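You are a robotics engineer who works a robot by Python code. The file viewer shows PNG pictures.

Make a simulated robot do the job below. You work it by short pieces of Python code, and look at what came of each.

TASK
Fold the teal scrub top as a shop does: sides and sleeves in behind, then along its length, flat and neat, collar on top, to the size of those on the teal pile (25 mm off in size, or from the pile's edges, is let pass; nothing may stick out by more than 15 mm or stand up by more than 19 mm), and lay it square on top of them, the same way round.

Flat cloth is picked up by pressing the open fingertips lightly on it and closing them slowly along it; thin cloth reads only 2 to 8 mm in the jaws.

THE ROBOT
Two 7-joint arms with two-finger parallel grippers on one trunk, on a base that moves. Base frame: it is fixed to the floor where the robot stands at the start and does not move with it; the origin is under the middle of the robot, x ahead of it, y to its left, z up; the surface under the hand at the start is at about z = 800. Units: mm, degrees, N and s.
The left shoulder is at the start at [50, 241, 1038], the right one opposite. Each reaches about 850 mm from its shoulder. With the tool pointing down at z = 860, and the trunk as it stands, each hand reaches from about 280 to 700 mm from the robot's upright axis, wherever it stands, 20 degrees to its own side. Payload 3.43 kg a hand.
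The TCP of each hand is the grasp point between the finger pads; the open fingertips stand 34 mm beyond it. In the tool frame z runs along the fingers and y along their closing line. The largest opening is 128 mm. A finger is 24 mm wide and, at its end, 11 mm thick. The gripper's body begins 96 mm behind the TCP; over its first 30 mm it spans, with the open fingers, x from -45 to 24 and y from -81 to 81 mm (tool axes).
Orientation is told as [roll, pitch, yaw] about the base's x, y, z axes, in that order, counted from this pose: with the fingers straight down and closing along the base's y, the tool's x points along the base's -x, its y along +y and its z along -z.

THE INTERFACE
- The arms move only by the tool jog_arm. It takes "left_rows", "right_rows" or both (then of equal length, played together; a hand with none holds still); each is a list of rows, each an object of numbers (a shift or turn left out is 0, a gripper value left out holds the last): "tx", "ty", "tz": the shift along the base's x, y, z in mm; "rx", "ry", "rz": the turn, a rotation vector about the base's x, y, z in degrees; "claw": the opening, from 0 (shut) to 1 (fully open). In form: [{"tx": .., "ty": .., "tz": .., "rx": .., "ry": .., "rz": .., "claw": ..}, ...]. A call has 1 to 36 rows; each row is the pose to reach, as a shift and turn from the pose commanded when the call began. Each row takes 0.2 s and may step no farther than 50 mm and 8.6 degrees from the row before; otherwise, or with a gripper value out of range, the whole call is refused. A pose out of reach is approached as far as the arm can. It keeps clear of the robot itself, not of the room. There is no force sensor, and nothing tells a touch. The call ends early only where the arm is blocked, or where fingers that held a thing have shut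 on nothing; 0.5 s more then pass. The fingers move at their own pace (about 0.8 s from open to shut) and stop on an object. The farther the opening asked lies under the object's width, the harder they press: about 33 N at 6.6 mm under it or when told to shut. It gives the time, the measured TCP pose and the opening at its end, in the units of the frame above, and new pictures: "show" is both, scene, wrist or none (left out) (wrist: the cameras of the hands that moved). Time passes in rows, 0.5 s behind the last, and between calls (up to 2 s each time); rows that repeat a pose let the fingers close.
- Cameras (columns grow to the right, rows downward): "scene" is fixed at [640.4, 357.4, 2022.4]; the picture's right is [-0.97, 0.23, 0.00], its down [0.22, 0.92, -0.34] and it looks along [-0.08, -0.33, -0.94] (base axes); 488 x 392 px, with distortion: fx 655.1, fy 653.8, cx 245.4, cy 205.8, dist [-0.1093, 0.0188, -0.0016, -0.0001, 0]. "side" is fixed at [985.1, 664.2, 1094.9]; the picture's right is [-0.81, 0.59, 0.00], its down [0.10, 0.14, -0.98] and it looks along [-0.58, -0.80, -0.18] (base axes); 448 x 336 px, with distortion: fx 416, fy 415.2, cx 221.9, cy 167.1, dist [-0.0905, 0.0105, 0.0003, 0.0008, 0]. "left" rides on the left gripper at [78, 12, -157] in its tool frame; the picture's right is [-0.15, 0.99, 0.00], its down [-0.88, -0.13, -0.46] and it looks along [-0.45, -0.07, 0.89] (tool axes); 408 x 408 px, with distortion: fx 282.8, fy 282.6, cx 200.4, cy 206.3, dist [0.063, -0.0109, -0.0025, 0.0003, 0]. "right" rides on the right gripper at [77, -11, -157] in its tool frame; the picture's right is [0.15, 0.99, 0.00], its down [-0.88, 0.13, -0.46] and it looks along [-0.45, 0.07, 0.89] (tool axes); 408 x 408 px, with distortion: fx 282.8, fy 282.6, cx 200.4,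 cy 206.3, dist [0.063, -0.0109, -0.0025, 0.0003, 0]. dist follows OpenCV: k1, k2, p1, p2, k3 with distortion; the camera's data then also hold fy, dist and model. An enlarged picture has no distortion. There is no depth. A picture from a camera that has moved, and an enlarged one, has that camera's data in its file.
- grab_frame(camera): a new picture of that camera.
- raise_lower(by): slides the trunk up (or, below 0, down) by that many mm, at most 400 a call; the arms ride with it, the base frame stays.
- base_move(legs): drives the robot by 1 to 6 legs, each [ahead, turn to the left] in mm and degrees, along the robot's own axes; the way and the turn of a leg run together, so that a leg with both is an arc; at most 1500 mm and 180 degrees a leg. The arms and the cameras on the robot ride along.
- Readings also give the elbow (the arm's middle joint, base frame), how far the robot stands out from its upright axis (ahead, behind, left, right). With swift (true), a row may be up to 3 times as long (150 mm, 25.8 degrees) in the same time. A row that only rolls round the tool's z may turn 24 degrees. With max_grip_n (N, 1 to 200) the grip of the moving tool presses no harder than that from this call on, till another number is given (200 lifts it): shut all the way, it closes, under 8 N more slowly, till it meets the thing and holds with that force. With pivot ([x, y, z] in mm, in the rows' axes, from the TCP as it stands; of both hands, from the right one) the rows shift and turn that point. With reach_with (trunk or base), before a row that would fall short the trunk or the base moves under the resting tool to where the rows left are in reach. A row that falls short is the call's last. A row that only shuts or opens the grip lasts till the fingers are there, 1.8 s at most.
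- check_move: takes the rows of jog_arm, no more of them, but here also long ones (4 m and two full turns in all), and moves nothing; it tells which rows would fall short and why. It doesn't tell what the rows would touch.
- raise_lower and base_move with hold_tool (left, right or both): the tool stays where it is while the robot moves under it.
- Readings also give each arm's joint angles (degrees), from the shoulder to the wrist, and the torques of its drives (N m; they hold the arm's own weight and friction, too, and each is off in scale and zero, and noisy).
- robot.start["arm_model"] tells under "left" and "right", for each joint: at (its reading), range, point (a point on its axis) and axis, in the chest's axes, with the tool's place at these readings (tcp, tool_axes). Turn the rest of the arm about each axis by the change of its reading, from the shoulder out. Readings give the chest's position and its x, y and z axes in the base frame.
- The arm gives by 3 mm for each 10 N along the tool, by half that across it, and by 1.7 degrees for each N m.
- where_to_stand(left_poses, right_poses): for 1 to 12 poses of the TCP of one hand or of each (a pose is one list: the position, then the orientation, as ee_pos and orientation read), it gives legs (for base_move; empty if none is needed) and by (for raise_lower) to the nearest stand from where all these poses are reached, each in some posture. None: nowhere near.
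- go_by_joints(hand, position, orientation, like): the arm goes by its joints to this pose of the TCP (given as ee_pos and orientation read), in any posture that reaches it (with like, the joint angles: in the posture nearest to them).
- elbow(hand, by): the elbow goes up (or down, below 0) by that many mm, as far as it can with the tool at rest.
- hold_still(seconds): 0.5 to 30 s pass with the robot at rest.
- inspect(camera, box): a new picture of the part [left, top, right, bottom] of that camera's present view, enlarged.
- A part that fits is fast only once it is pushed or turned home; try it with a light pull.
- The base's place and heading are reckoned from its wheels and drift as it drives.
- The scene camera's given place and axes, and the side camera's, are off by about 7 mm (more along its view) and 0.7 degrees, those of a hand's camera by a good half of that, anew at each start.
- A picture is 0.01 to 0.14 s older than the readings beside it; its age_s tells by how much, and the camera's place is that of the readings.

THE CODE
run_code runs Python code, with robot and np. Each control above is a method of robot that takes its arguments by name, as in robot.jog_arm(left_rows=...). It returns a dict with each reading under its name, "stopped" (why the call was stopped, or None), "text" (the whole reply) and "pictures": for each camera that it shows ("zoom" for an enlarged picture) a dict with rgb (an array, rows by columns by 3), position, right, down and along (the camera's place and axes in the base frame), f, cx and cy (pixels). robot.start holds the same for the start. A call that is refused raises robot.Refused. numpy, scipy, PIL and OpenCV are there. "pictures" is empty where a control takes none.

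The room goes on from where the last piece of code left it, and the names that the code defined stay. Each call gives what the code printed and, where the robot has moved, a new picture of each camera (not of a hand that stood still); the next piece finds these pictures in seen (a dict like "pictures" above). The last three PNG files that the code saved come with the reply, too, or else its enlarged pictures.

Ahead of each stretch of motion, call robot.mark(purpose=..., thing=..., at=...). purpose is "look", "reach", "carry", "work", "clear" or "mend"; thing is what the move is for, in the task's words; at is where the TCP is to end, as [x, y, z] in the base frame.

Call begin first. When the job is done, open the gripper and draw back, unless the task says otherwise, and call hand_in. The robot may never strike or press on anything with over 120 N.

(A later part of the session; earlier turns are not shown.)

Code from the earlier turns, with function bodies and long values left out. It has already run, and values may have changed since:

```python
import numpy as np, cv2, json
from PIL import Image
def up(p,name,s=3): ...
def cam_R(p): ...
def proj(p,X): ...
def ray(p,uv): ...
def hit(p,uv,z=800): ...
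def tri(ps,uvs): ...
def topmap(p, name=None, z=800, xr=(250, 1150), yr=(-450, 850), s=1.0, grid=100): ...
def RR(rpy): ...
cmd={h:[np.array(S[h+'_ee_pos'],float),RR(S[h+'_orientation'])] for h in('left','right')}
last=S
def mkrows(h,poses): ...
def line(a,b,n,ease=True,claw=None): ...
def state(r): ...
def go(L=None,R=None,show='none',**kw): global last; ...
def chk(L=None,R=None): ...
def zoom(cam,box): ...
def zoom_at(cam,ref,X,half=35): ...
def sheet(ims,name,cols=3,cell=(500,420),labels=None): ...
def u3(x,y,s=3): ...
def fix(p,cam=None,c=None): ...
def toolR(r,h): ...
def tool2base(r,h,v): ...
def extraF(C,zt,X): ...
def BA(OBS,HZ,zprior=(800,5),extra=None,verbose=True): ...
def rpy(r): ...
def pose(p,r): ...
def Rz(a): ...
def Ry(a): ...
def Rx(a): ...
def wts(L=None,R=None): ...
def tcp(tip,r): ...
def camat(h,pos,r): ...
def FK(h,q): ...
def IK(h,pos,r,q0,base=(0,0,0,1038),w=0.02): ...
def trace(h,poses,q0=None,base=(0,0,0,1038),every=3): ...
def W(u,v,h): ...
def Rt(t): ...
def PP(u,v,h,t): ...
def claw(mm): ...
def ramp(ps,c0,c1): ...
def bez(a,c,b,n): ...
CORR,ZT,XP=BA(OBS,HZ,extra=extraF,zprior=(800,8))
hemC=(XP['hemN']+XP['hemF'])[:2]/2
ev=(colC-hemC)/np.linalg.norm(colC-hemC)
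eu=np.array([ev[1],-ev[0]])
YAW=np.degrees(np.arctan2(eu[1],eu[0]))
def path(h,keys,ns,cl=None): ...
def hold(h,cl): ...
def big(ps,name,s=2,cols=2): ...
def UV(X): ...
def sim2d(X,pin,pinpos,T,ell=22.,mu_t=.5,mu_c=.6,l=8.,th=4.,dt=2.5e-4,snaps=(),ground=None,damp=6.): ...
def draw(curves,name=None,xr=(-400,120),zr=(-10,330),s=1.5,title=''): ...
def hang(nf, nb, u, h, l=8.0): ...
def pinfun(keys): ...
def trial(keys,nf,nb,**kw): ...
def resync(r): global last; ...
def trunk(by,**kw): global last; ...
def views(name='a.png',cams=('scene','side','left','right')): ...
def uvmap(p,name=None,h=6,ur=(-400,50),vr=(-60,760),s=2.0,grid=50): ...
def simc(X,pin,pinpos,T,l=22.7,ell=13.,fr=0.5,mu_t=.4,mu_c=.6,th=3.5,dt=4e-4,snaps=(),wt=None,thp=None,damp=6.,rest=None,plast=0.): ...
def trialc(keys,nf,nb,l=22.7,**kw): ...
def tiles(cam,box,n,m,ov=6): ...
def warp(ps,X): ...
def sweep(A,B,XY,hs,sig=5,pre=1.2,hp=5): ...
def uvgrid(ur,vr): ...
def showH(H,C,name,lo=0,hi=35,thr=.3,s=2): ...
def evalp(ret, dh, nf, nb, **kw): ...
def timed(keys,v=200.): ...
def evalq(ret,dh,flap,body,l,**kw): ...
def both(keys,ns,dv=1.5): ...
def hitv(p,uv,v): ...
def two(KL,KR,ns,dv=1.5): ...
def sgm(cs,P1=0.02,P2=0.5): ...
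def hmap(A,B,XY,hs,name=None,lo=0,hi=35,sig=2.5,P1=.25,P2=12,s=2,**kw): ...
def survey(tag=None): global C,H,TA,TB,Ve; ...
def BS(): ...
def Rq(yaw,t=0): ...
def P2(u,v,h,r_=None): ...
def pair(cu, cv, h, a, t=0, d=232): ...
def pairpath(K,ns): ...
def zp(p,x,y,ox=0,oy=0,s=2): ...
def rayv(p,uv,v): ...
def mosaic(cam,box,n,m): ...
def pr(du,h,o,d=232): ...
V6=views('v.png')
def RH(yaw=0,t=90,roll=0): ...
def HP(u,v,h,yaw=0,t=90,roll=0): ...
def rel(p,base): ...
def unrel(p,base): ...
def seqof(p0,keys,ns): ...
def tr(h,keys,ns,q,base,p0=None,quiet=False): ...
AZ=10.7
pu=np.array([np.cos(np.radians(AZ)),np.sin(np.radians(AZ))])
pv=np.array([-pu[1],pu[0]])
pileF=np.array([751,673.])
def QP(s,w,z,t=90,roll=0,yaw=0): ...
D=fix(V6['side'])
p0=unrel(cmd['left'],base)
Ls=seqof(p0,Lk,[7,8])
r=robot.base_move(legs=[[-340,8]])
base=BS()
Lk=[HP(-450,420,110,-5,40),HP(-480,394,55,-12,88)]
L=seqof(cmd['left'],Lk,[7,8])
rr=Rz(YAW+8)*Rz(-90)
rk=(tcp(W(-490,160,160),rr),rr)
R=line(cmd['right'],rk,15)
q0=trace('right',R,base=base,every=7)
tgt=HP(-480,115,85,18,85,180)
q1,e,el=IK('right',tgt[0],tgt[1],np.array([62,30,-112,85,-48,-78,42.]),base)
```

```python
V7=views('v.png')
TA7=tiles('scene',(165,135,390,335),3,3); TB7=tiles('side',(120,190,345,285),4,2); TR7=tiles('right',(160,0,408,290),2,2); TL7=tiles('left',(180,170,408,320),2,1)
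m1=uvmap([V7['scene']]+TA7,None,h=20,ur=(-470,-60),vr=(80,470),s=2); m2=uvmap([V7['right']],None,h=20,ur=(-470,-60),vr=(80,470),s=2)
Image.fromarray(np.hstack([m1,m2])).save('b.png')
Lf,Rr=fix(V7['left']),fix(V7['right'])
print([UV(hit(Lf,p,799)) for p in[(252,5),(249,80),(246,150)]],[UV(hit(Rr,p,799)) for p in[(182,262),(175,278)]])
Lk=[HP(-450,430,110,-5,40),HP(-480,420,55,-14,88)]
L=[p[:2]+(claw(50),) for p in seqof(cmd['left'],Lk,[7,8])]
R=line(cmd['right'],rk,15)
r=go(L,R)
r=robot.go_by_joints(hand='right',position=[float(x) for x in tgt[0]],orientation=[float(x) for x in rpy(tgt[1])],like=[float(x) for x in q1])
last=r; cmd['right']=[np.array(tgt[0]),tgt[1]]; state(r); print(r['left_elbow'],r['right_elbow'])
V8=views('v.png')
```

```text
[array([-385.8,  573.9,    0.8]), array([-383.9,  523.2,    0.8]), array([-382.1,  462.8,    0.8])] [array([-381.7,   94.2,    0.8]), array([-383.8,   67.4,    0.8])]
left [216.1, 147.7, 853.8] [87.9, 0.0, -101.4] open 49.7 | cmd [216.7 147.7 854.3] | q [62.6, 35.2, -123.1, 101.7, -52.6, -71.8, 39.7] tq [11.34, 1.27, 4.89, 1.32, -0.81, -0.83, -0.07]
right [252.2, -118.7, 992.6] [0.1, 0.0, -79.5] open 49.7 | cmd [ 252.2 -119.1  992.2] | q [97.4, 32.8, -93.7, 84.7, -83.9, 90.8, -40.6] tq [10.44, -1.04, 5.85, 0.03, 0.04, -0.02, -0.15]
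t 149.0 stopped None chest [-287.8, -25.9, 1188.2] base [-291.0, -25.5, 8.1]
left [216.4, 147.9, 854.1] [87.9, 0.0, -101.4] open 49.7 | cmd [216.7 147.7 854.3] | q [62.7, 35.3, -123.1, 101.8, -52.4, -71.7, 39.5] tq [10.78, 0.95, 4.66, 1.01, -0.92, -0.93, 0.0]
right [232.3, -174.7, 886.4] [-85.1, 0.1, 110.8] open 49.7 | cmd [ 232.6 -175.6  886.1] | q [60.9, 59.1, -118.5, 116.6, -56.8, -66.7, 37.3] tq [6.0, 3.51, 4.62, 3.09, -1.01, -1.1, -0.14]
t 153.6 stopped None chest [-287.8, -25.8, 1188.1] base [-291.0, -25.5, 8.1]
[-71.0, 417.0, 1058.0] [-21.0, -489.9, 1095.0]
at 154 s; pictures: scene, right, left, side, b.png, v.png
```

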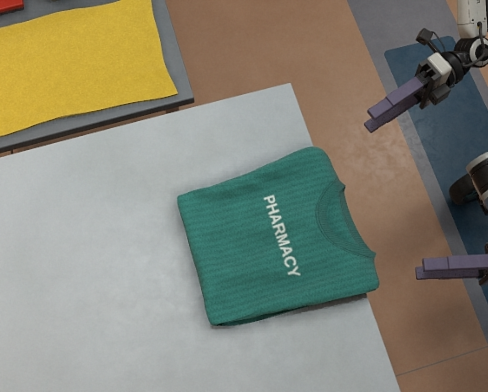

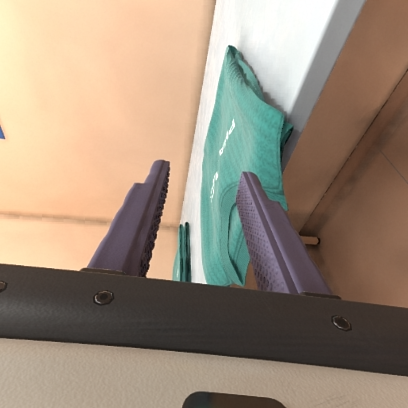

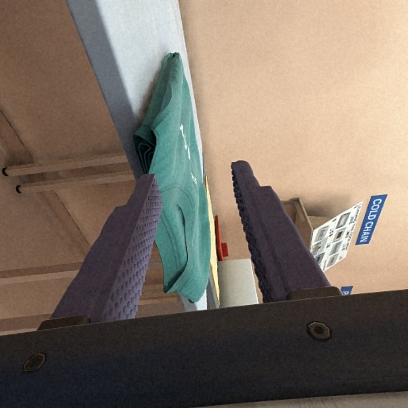

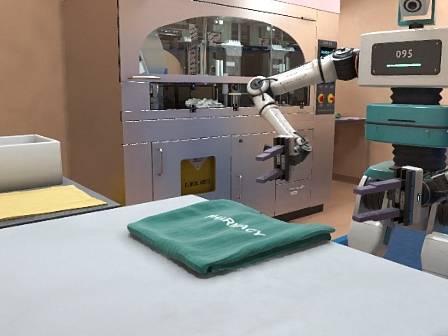

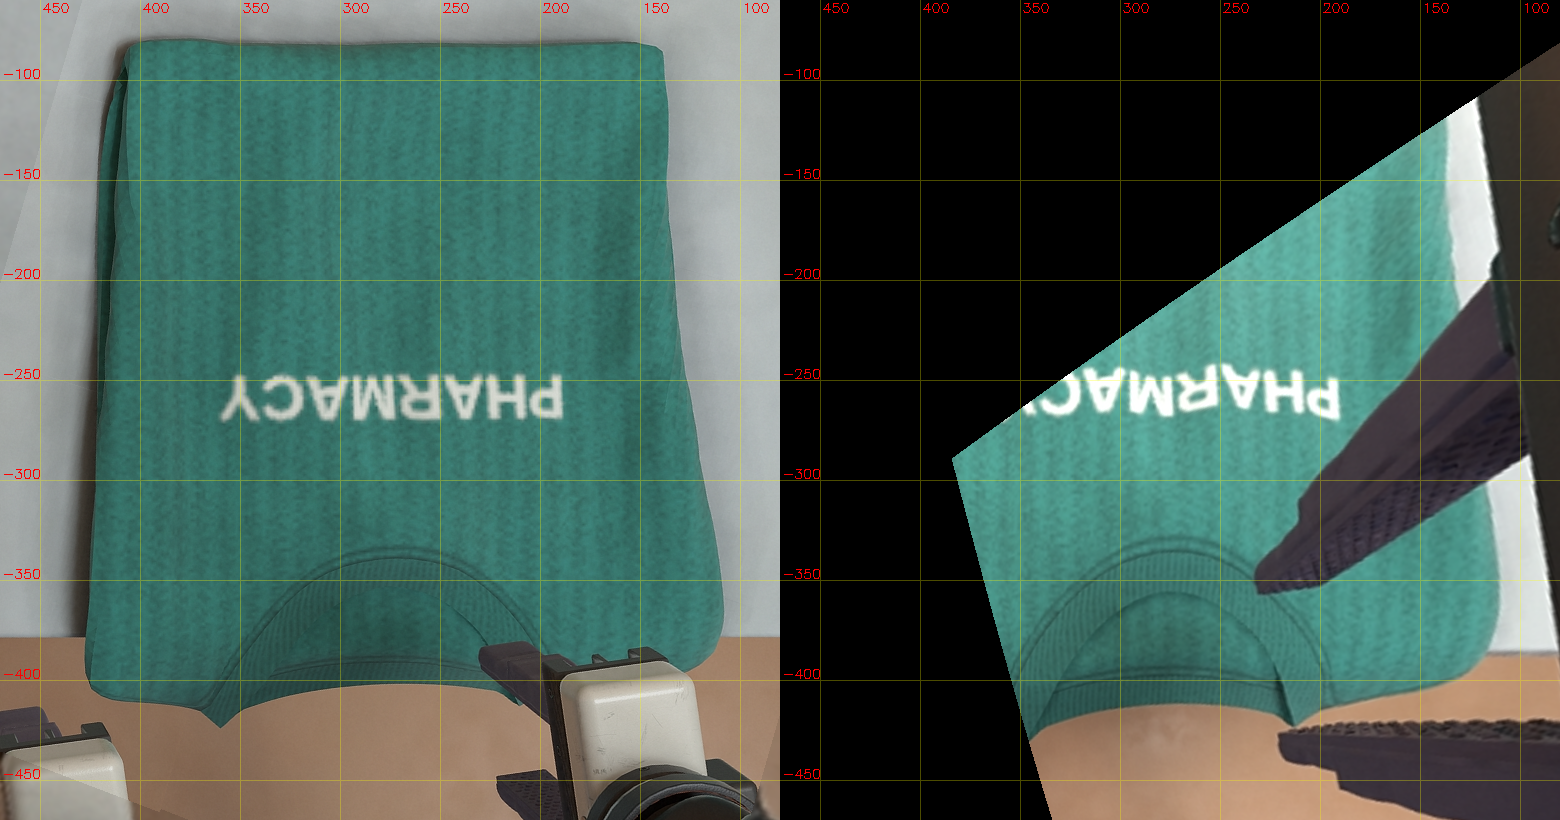

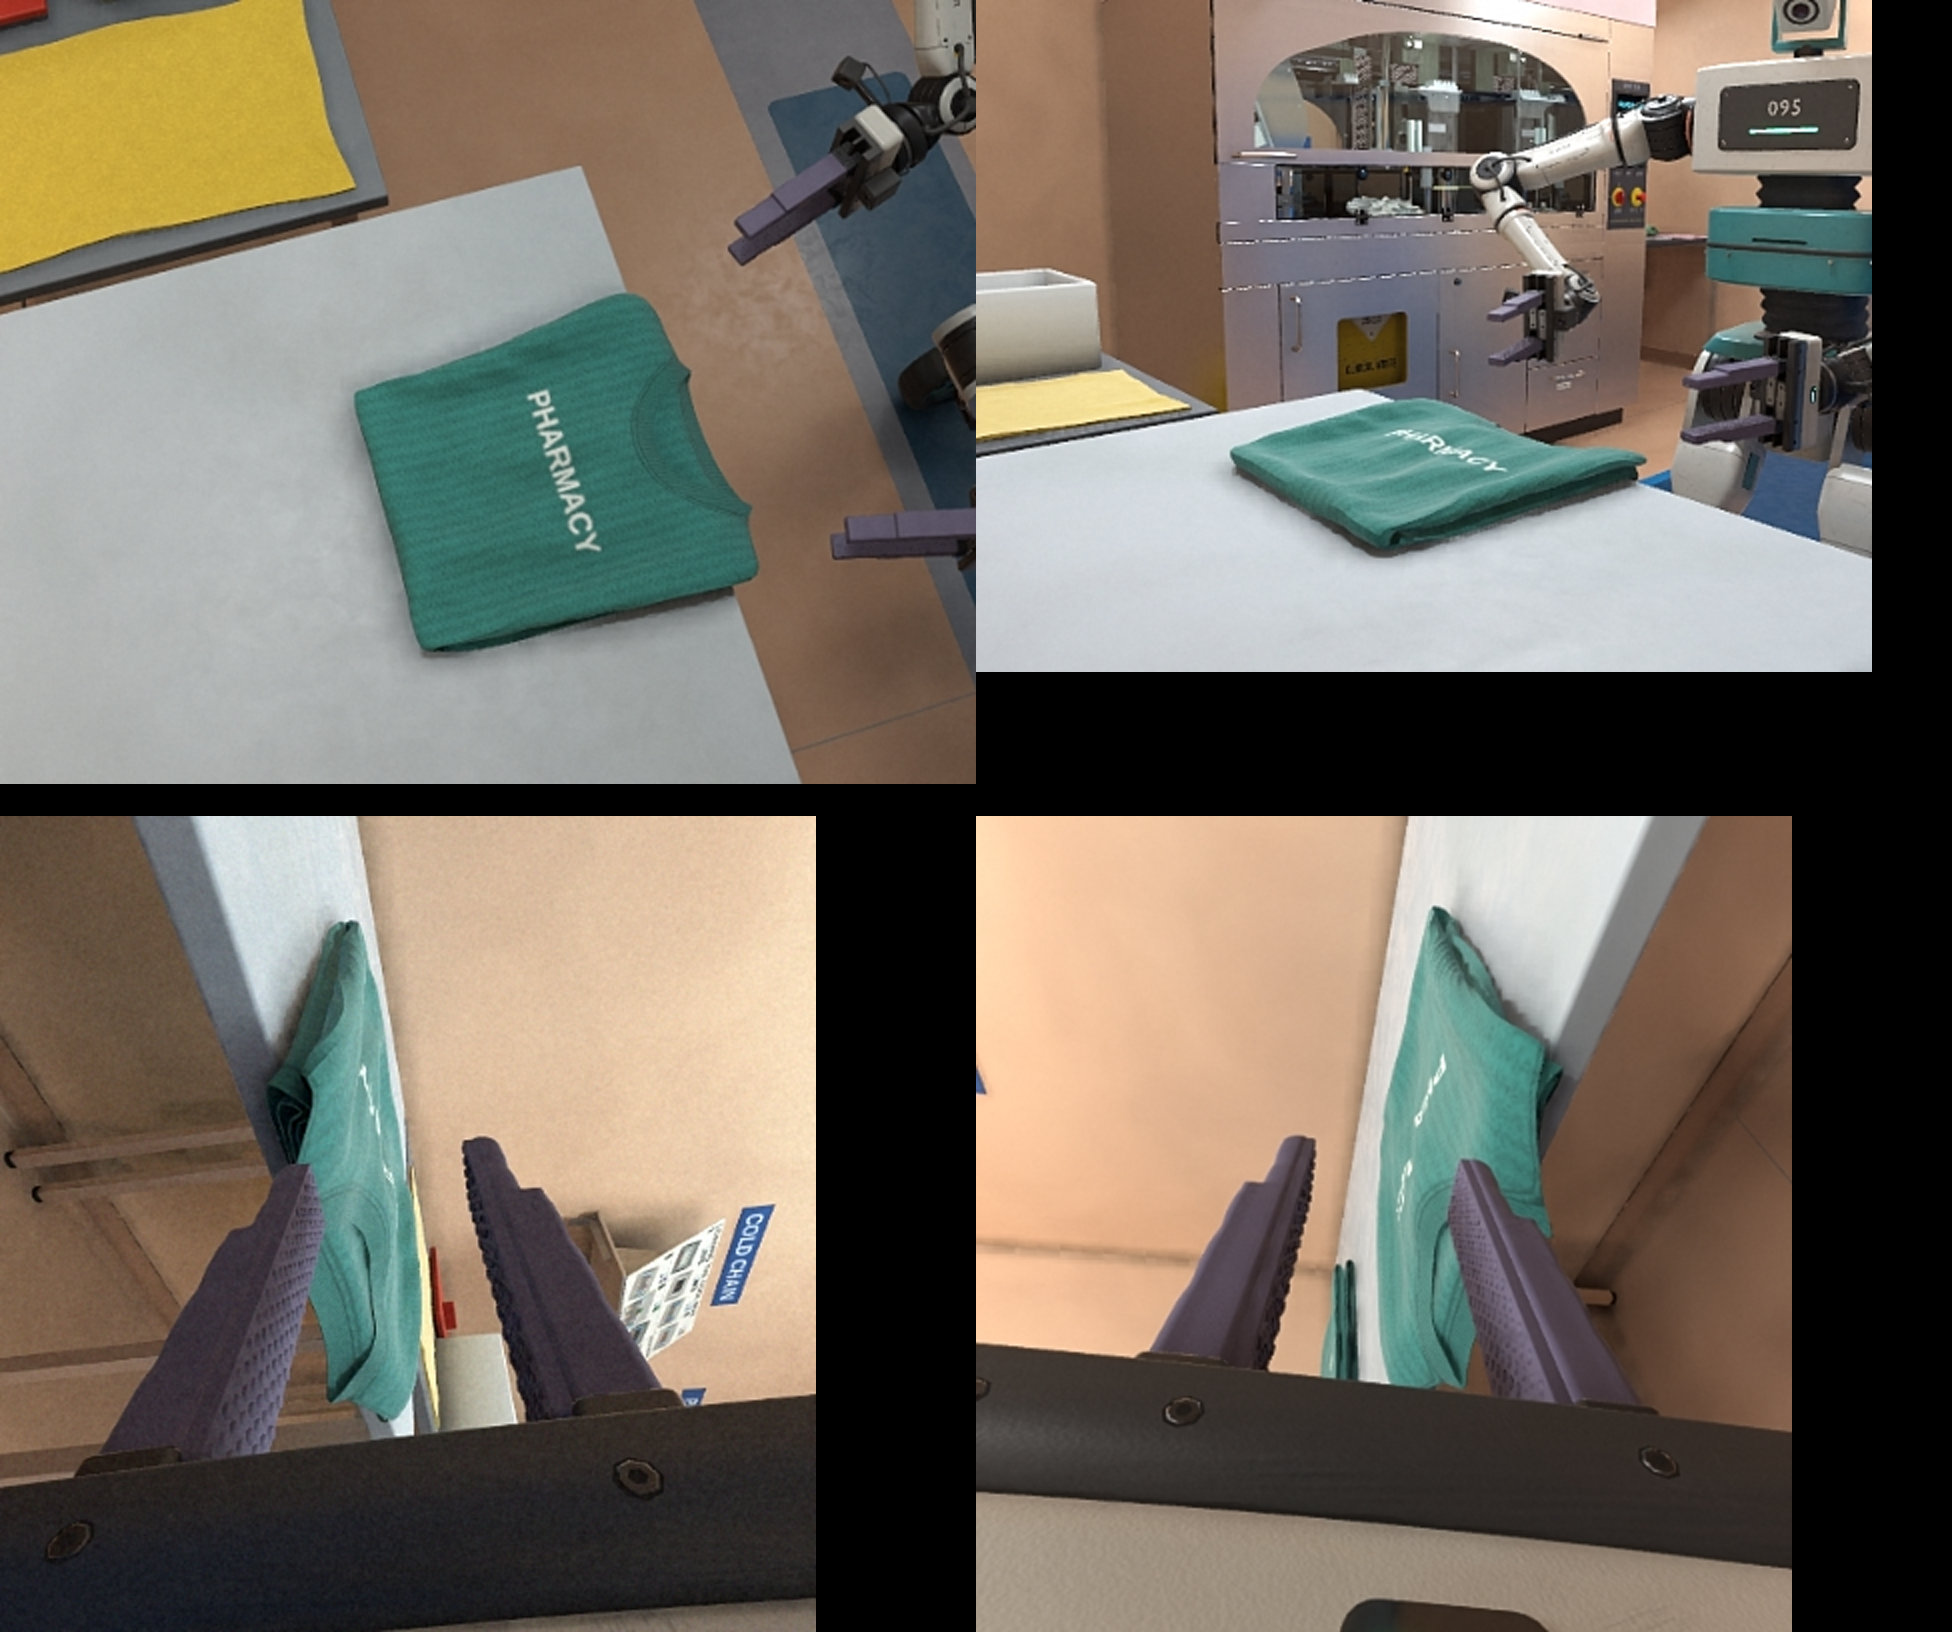

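```python
def vview(p,target,fov=30,W_=900,H_=600):
    # an upright pinhole view from the same camera place, aimed at target
    ps=p if isinstance(p,list) else [p]; q0=fix(ps[0]); o=q0['position']; a=np.asarray(target,float)-o; a/=np.linalg.norm(a)
    rt=np.cross(a,[0,0,1]); rt/=np.linalg.norm(rt); dn=np.cross(a,rt); f=W_/2/np.tan(np.radians(fov/2))
    xx,yy=np.meshgrid(np.arange(W_)-W_/2,np.arange(H_)-H_/2); X=o+200*(a+xx[...,None]/f*rt+yy[...,None]/f*dn)
    im=np.zeros((H_,W_,3),np.uint8)
    for q in ps:
        uv=proj(fix(q),X).astype(np.float32); h_,w_=q['rgb'].shape[:2]; ok=(uv[...,0]>1)&(uv[...,1]>1)&(uv[...,0]<w_-2)&(uv[...,1]<h_-2)
        im[ok]=cv2.remap(q['rgb'],uv[...,0],uv[...,1],cv2.INTER_CUBIC)[ok]
    return dict(rgb=im,position=o,right=rt,down=dn,along=a,f=f,cx=W_/2,cy=H_/2,virtual=True)
def vproj(V,X): d=np.asarray(X,float)-V['position']; return np.array([V['cx']+V['f']*(d@V['right'])/(d@V['along']),V['cy']+V['f']*(d@V['down'])/(d@V['along'])])
def vray(V,xy): d=V['along']+(xy[0]-V['cx'])/V['f']*V['right']+(xy[1]-V['cy'])/V['f']*V['down']; return d/np.linalg.norm(d)
def vhit(V,xy,u=None,v=None,h=None):
    o=V['position']; d=vray(V,xy)
    if u is not None: t=(u-(o[:2]-hemC)@eu)/(d[:2]@eu)
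    elif v is not None: t=(v-(o[:2]-hemC)@ev)/(d[:2]@ev)
    else: t=(ZT+h-o[2])/d[2]
    return UV(o+t*d)
def vtri(Vs,xys):
    A=np.zeros((3,3));b=np.zeros(3)
    for V,xy in zip(Vs,xys): d=vray(V,xy); M=np.eye(3)-np.outer(d,d); A+=M; b+=M@V['position']
    X=np.linalg.solve(A,b); return UV(X),[round(float(np.linalg.norm(np.cross(X-V['position'],vray(V,xy)))),1) for V,xy in zip(Vs,xys)]
def look(cam,target,fov=24,W_=900,H_=600,n=2,gam=1.0):
    p=robot.grab_frame(camera=cam)['pictures'][cam]; p['cam']=cam
    c=proj(fix(p),np.asarray(target,float)); Hh,Ww=p['rgb'].shape[:2]; rad=p['f']*np.tan(np.radians(fov/2))*1.15
    box=(max(0,c[0]-rad),max(0,c[1]-rad),min(Ww,c[0]+rad),min(Hh,c[1]+rad))
    V=vview([p]+tiles(cam,box,n,n,ov=3),target,fov,W_,H_)
    if gam!=1: V['rgb']=(255*(V['rgb']/255.)**gam).astype(np.uint8)
    return V
def vgrid(V,u,vs,hs):
    im=V['rgb'].copy()
    for v in vs:
        for h in hs:
            x,y=vproj(V,W(u,v,h)); cv2.circle(im,(int(x),int(y)),2,(255,255,0),-1)
        x,y=vproj(V,W(u,v,hs[0])); cv2.putText(im,str(v),(int(x)-12,int(y)+16),0,.45,(255,255,0),1)
    for h in hs:
        x,y=vproj(V,W(u,vs[0],h)); cv2.putText(im,str(h),(int(x)+6,int(y)+4),0,.45,(255,0,0),1)
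    return im
A1=look('left',W(-395,395,10),24,gam=.7); A2=look('right',W(-390,150,10),24,gam=.7)
A3=look('left',W(-395,200,10),24,gam=.7); A4=look('right',W(-260,140,10),30,gam=.8)
Image.fromarray(np.vstack([np.hstack([vgrid(A1,-398,range(360,441,20),(-20,0,20,40)),vgrid(A2,-395,range(100,201,20),(-20,0,20,40))]),np.hstack([A3['rgb'],A4['rgb']])])).save('c.png')
```

```text
at 154 s; pictures: c.png
```

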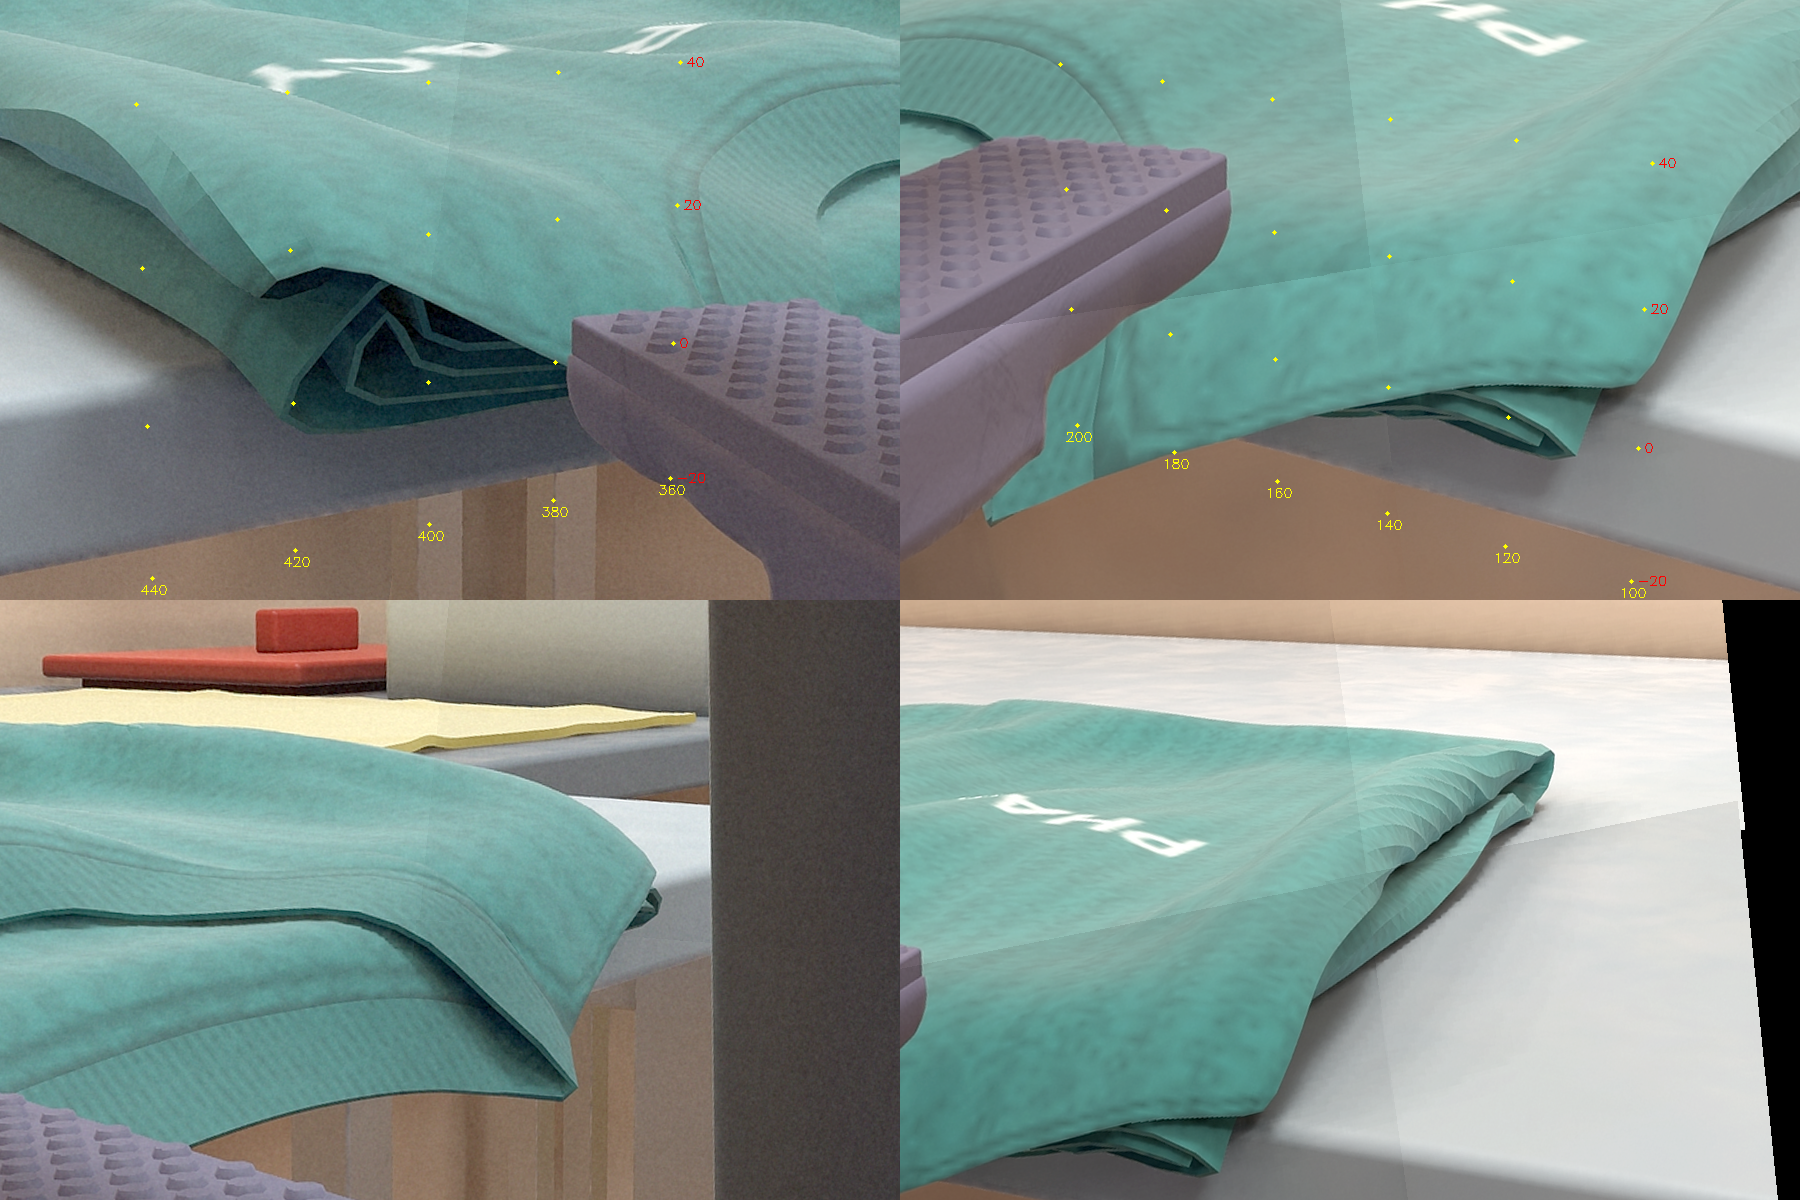

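```python
print('hem tip',vtri([A2,A3],[(675,456),(655,318)]))
print('sh corner',vtri([A2,A3],[(738,382),(655,275)]))
print('collar tip',vtri([A2,A3],[(90,524),(575,488)]))
print('collar base',vtri([A2,A3],[(197,478),(572,432)]))
S1=look('scene',W(-390,165,10),8,900,700)
S2=look('right',W(-398,140,0),14,900,700,gam=.6)
im=S1['rgb'].copy()
for u in range(-430,-359,10):
    for v in range(100,221,20):
        x,y=vproj(S1,W(u,v,0)); cv2.circle(im,(int(x),int(y)),2,(255,255,0),-1)
        if v==100: cv2.putText(im,str(u),(int(x)-15,int(y)-8),0,.4,(255,255,0),1)
        if u==-430: cv2.putText(im,str(v),(int(x)+6,int(y)+4),0,.45,(255,0,0),1)
Image.fromarray(np.hstack([im,S2['rgb']])).save('c.png')
XY=uvgrid((-430,-70),(100,435))
H,C=hmap(TA7,TR7,XY,np.arange(-30,50,.5),'a.png',lo=-10,hi=40,sig=3,P1=.3,P2=20,s=2)
```

```text
hem tip (array([-390.4,  111.8,   -5.9]), [0.3, 0.3])
sh corner (array([-385.8,  105. ,    4. ]), [1.4, 1.4])
collar tip (array([-421.4,  195. ,  -25.4]), [0.4, 0.4])
collar base (array([-412. ,  181.4,  -18. ]), [0.3, 0.3])
at 154 s; pictures: c.png, a.png
```

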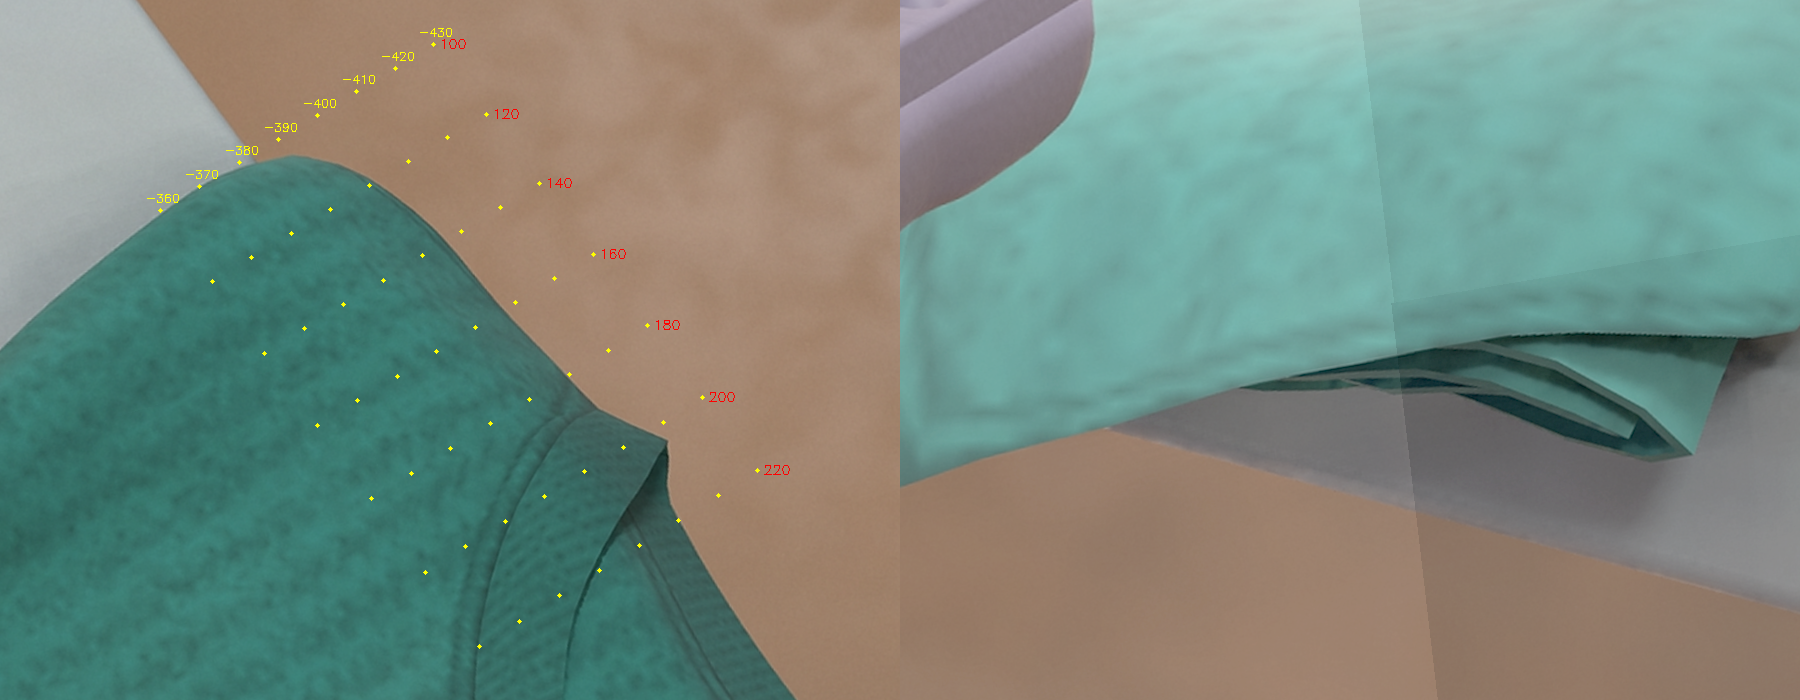

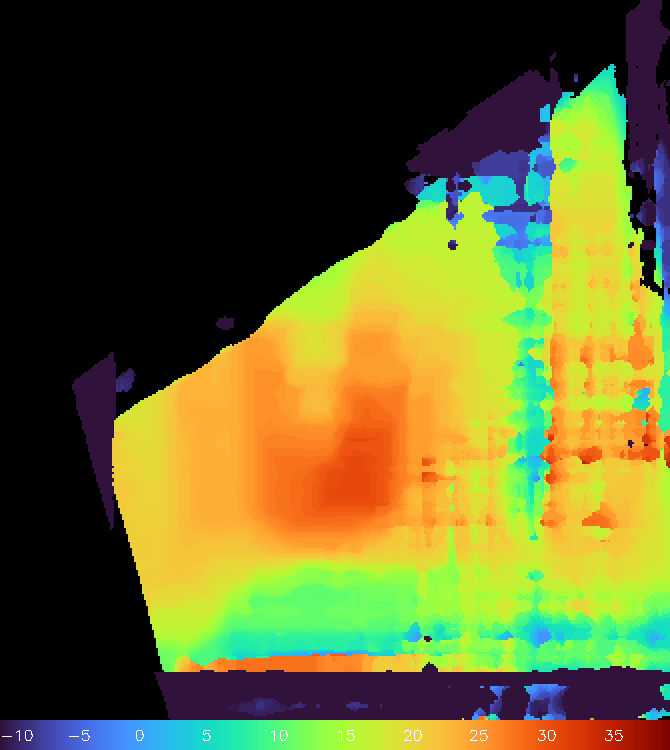

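```python
pR=HP(-445,151,12,15,90,180); pL=HP(-475,290,20,-25,90)
robot.mark(purpose='mend',thing='teal scrub top, right side fold that crept out',at=[float(x) for x in HP(-401,163,13,15,90,180)[0]])
L=ramp(line(cmd['left'],pL,7),claw(50),claw(30)); R=ramp(line(cmd['right'],pR,7),claw(50),claw(78))
chk(L,R); r=go(L,R); print(r['left_elbow'],r['right_elbow'])
V9=views('v.png')
A1=look('right',W(-392,150,0),30,gam=.6); A2=look('left',W(-392,170,0),24,gam=.6); A3=look('left',W(-392,260,0),30,gam=.6); A4=look('left',W(-392,370,0),40,gam=.6)
Image.fromarray(np.vstack([np.hstack([vgrid(A2,-395,range(100,241,20),(-20,0,20)),vgrid(A1,-395,range(100,201,20),(-20,0,20))]),np.hstack([A4['rgb'],A3['rgb']])])).save('c.png')
```

```text
every row is in reach
left [229.4, 24.4, 817.7] [89.9, 0.1, -112.5] open 29.5 | cmd [229.7  24.4 818.2] | q [57.8, 17.8, -122.5, 84.7, -56.8, -66.4, 43.8] tq [11.72, -0.52, 4.71, 1.15, -0.83, -0.99, -0.01]
right [265.4, -136.5, 810.3] [-90.0, -0.2, 107.6] open 77.8 | cmd [ 265.2 -136.3  810.2] | q [50.8, 40.5, -115.0, 92.1, -59.6, -73.7, 45.4] tq [7.15, 3.54, 4.0, 2.84, -1.19, -1.1, -0.08]
t 156.2 stopped None chest [-287.8, -25.9, 1187.3] base [-291.0, -25.5, 8.1]
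[-39.0, 334.0, 1018.0] [8.0, -416.0, 1024.0]
at 156 s; pictures: scene, right, left, side, v.png, c.png
```

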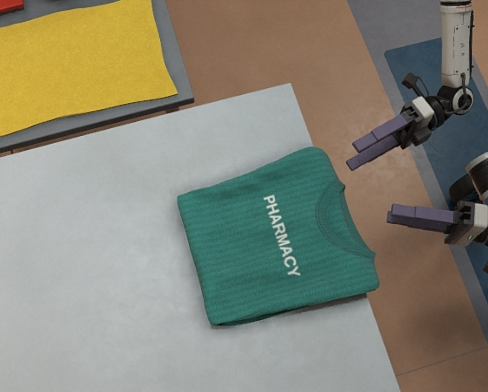

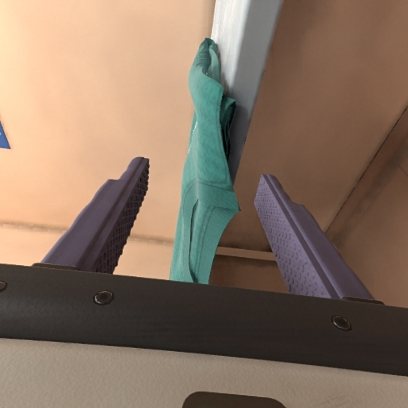

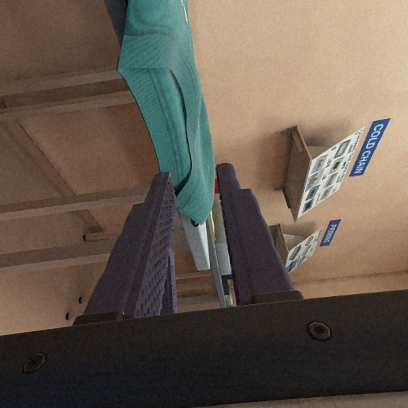

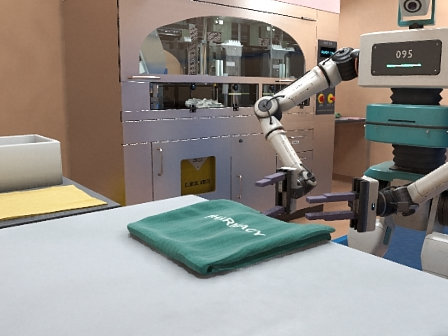

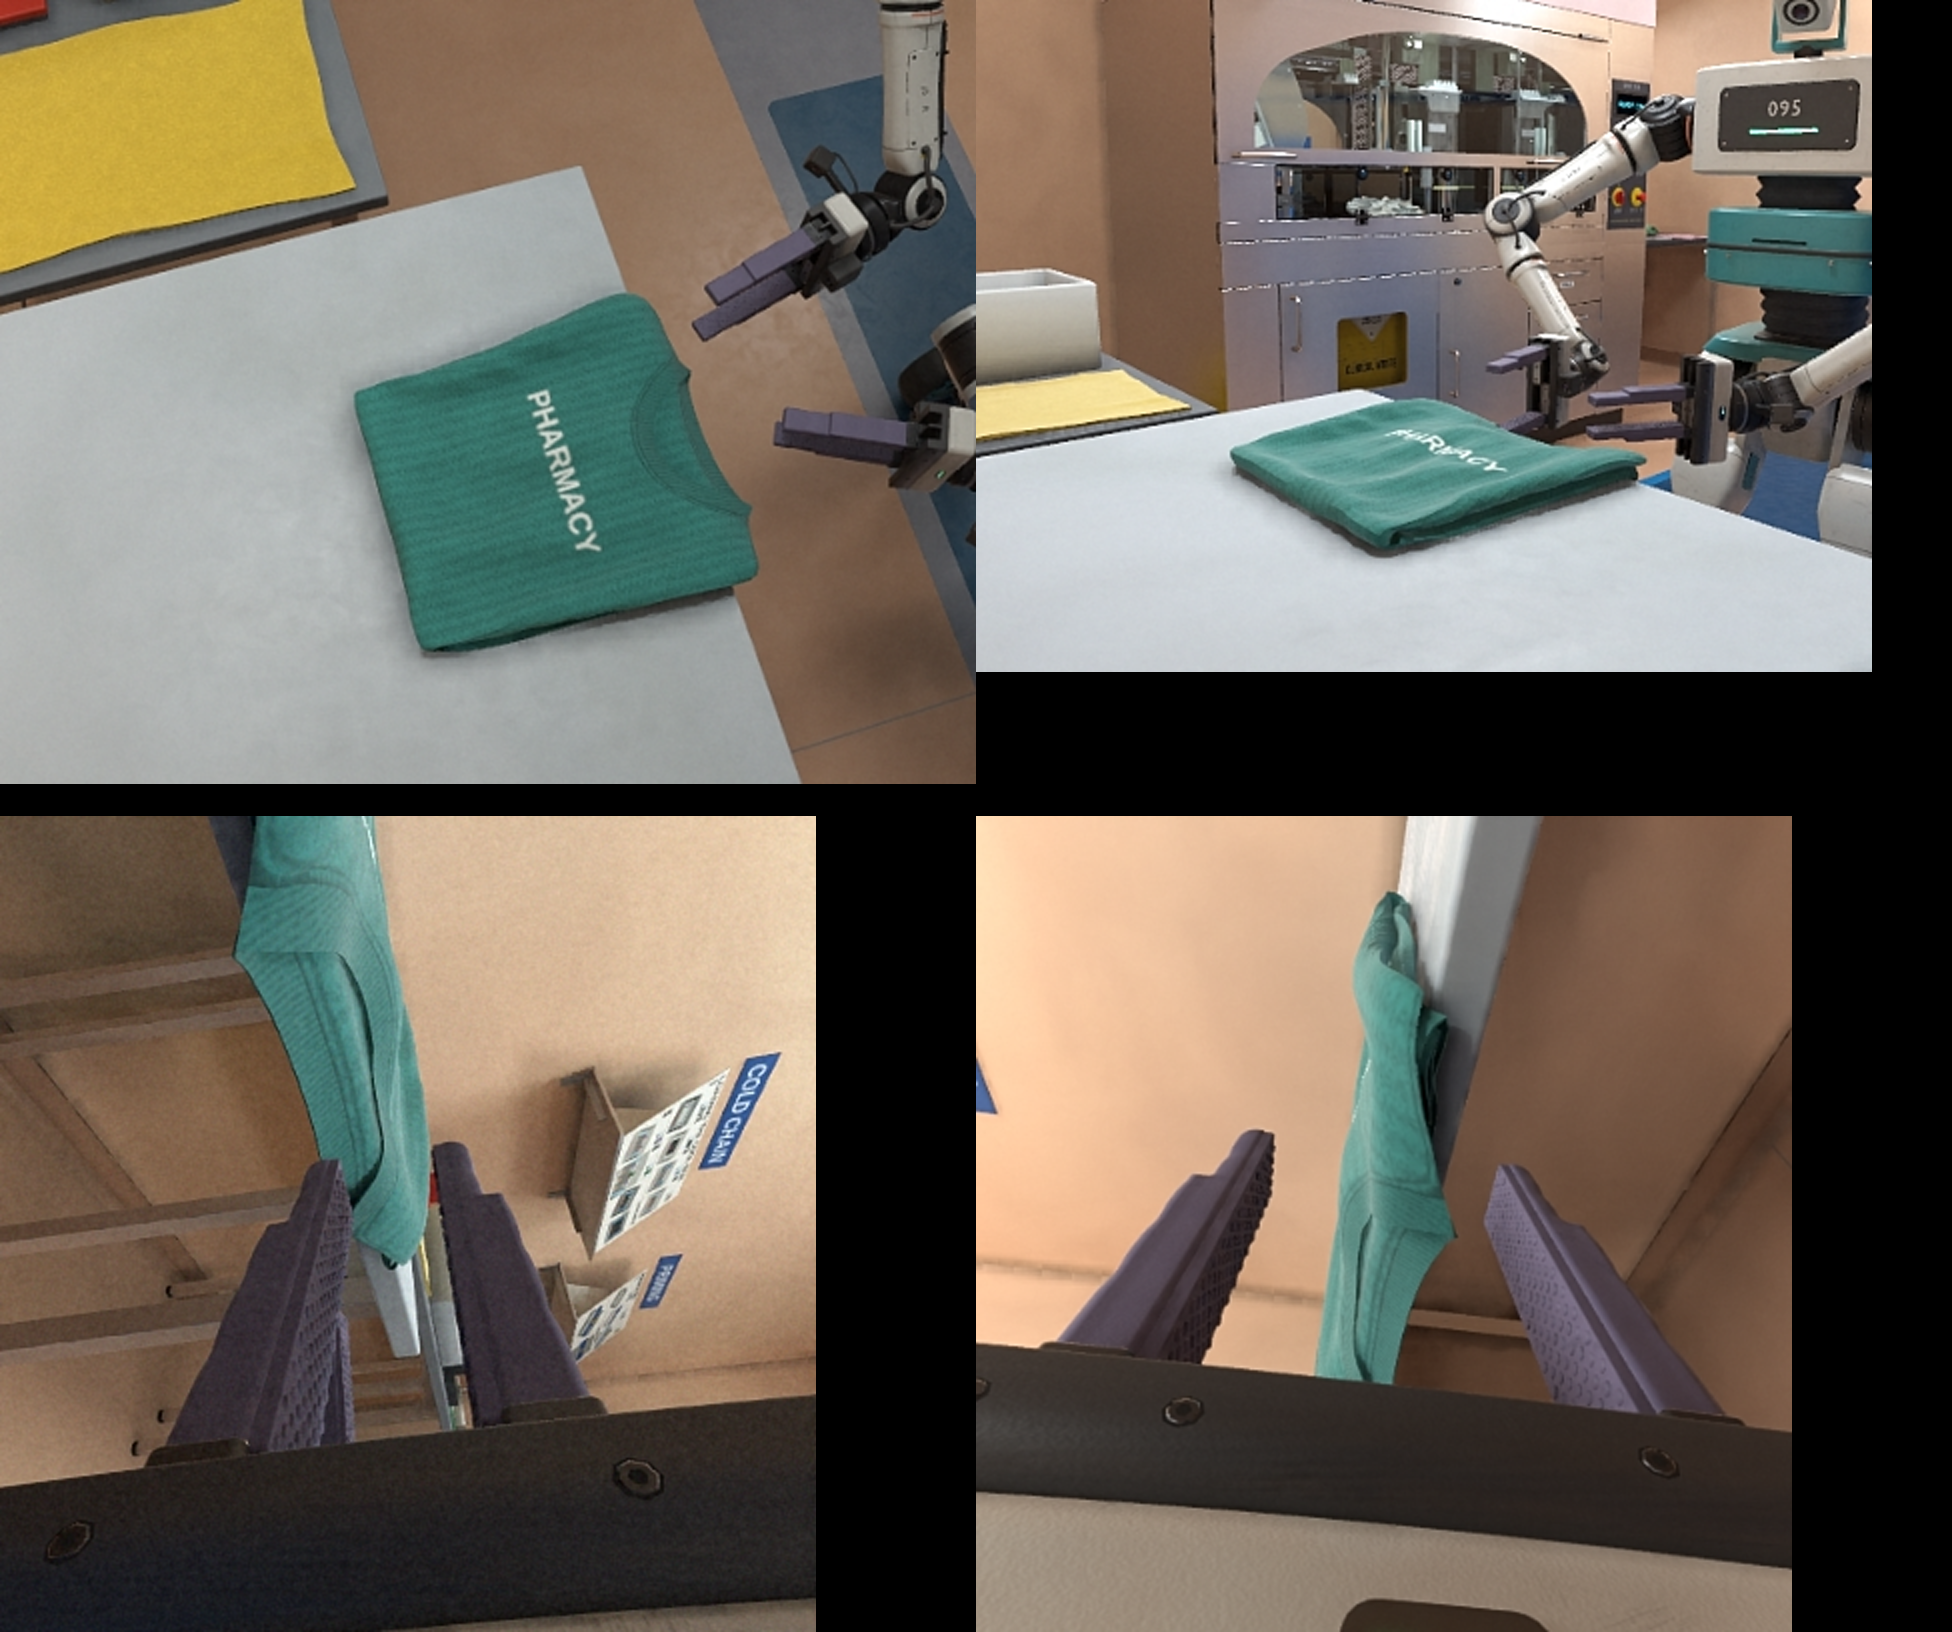

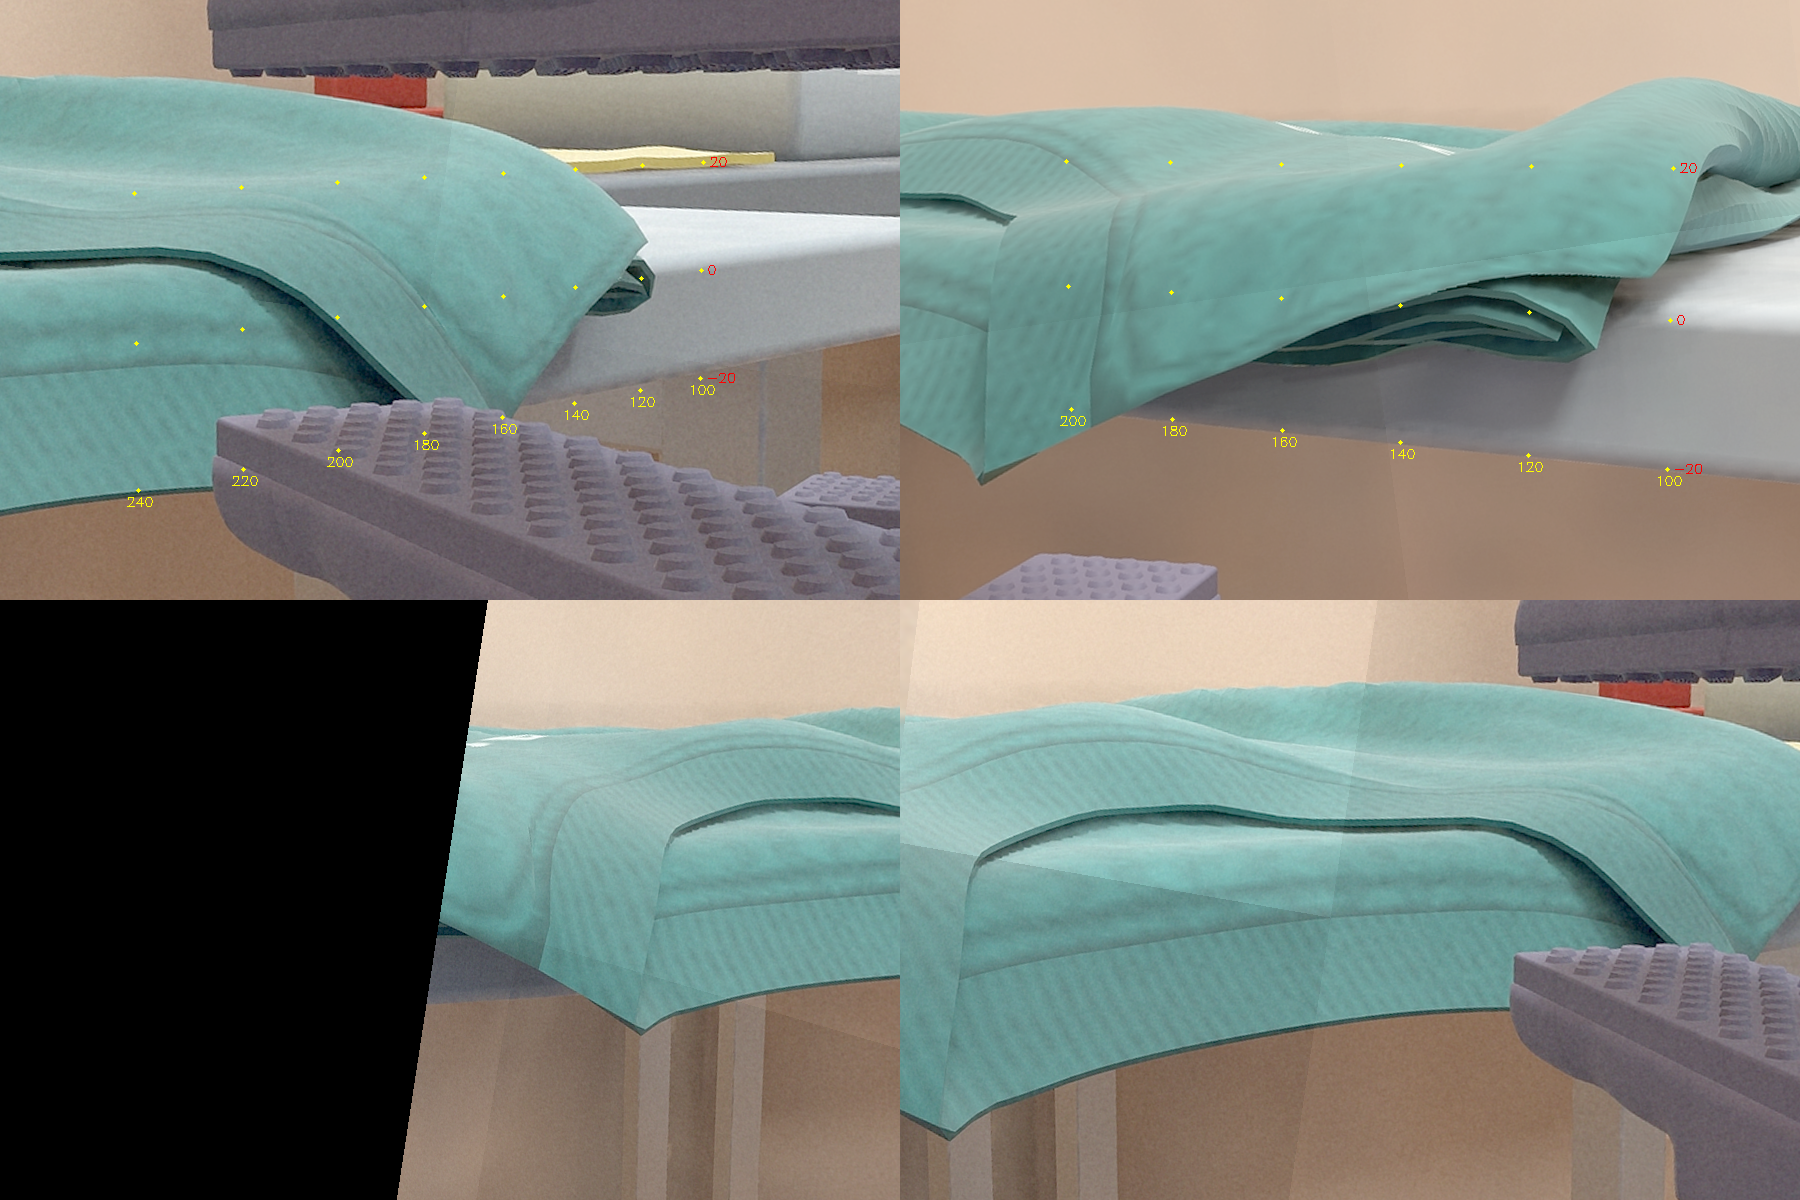

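```python
def RP(u,v,h,o=None,yaw=15,t=90,roll=0): p=HP(u,v,h,yaw,t,180+roll); return p+((claw(o),) if o is not None else ())
def LP(u,v,h,o=None,yaw=-25,t=90,roll=0): p=HP(u,v,h,yaw,t,roll); return p+((claw(o),) if o is not None else ())
R=[RP(-435,154,4,60),RP(-420,158,-1,50),RP(-406,162,-2,48),RP(-398,163,-2,48),RP(-399,163,7,48),RP(-403,163,17,48),RP(-407,163,27,48),RP(-408,163,37,48),RP(-402,163,42,48),RP(-396,163,44,48)]
chk(None,R); r=go(None,R)
A1=look('right',W(-395,150,15),30,gam=.6); A2=look('left',W(-395,175,15),30,gam=.6); S1=look('scene',W(-395,165,20),8,900,600)
Image.fromarray(np.vstack([np.hstack([A2['rgb'],A1['rgb']]),np.hstack([S1['rgb'],look('side',W(-395,165,20),10)['rgb']])])).save('c.png')
```

```text
every row is in reach
left [229.3, 24.4, 817.8] [89.9, 0.1, -112.5] open 29.5 | cmd [229.7  24.4 818.2] | q [57.7, 17.8, -122.6, 84.6, -56.8, -66.4, 43.9] tq [11.53, -1.22, 5.02, 0.94, -0.81, -1.0, -0.01]
right [313.5, -122.2, 842.2] [-89.8, 0.2, 107.6] open 47.9 | cmd [ 313.6 -122.1  842.2] | q [57.0, 39.3, -113.4, 90.8, -54.1, -67.8, 43.8] tq [8.87, 3.12, 4.81, 2.6, -1.03, -1.0, -0.11]
t 158.7 stopped None chest [-287.8, -25.8, 1188.4] base [-291.0, -25.5, 8.1]
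at 159 s; pictures: scene, right, side, c.png
```

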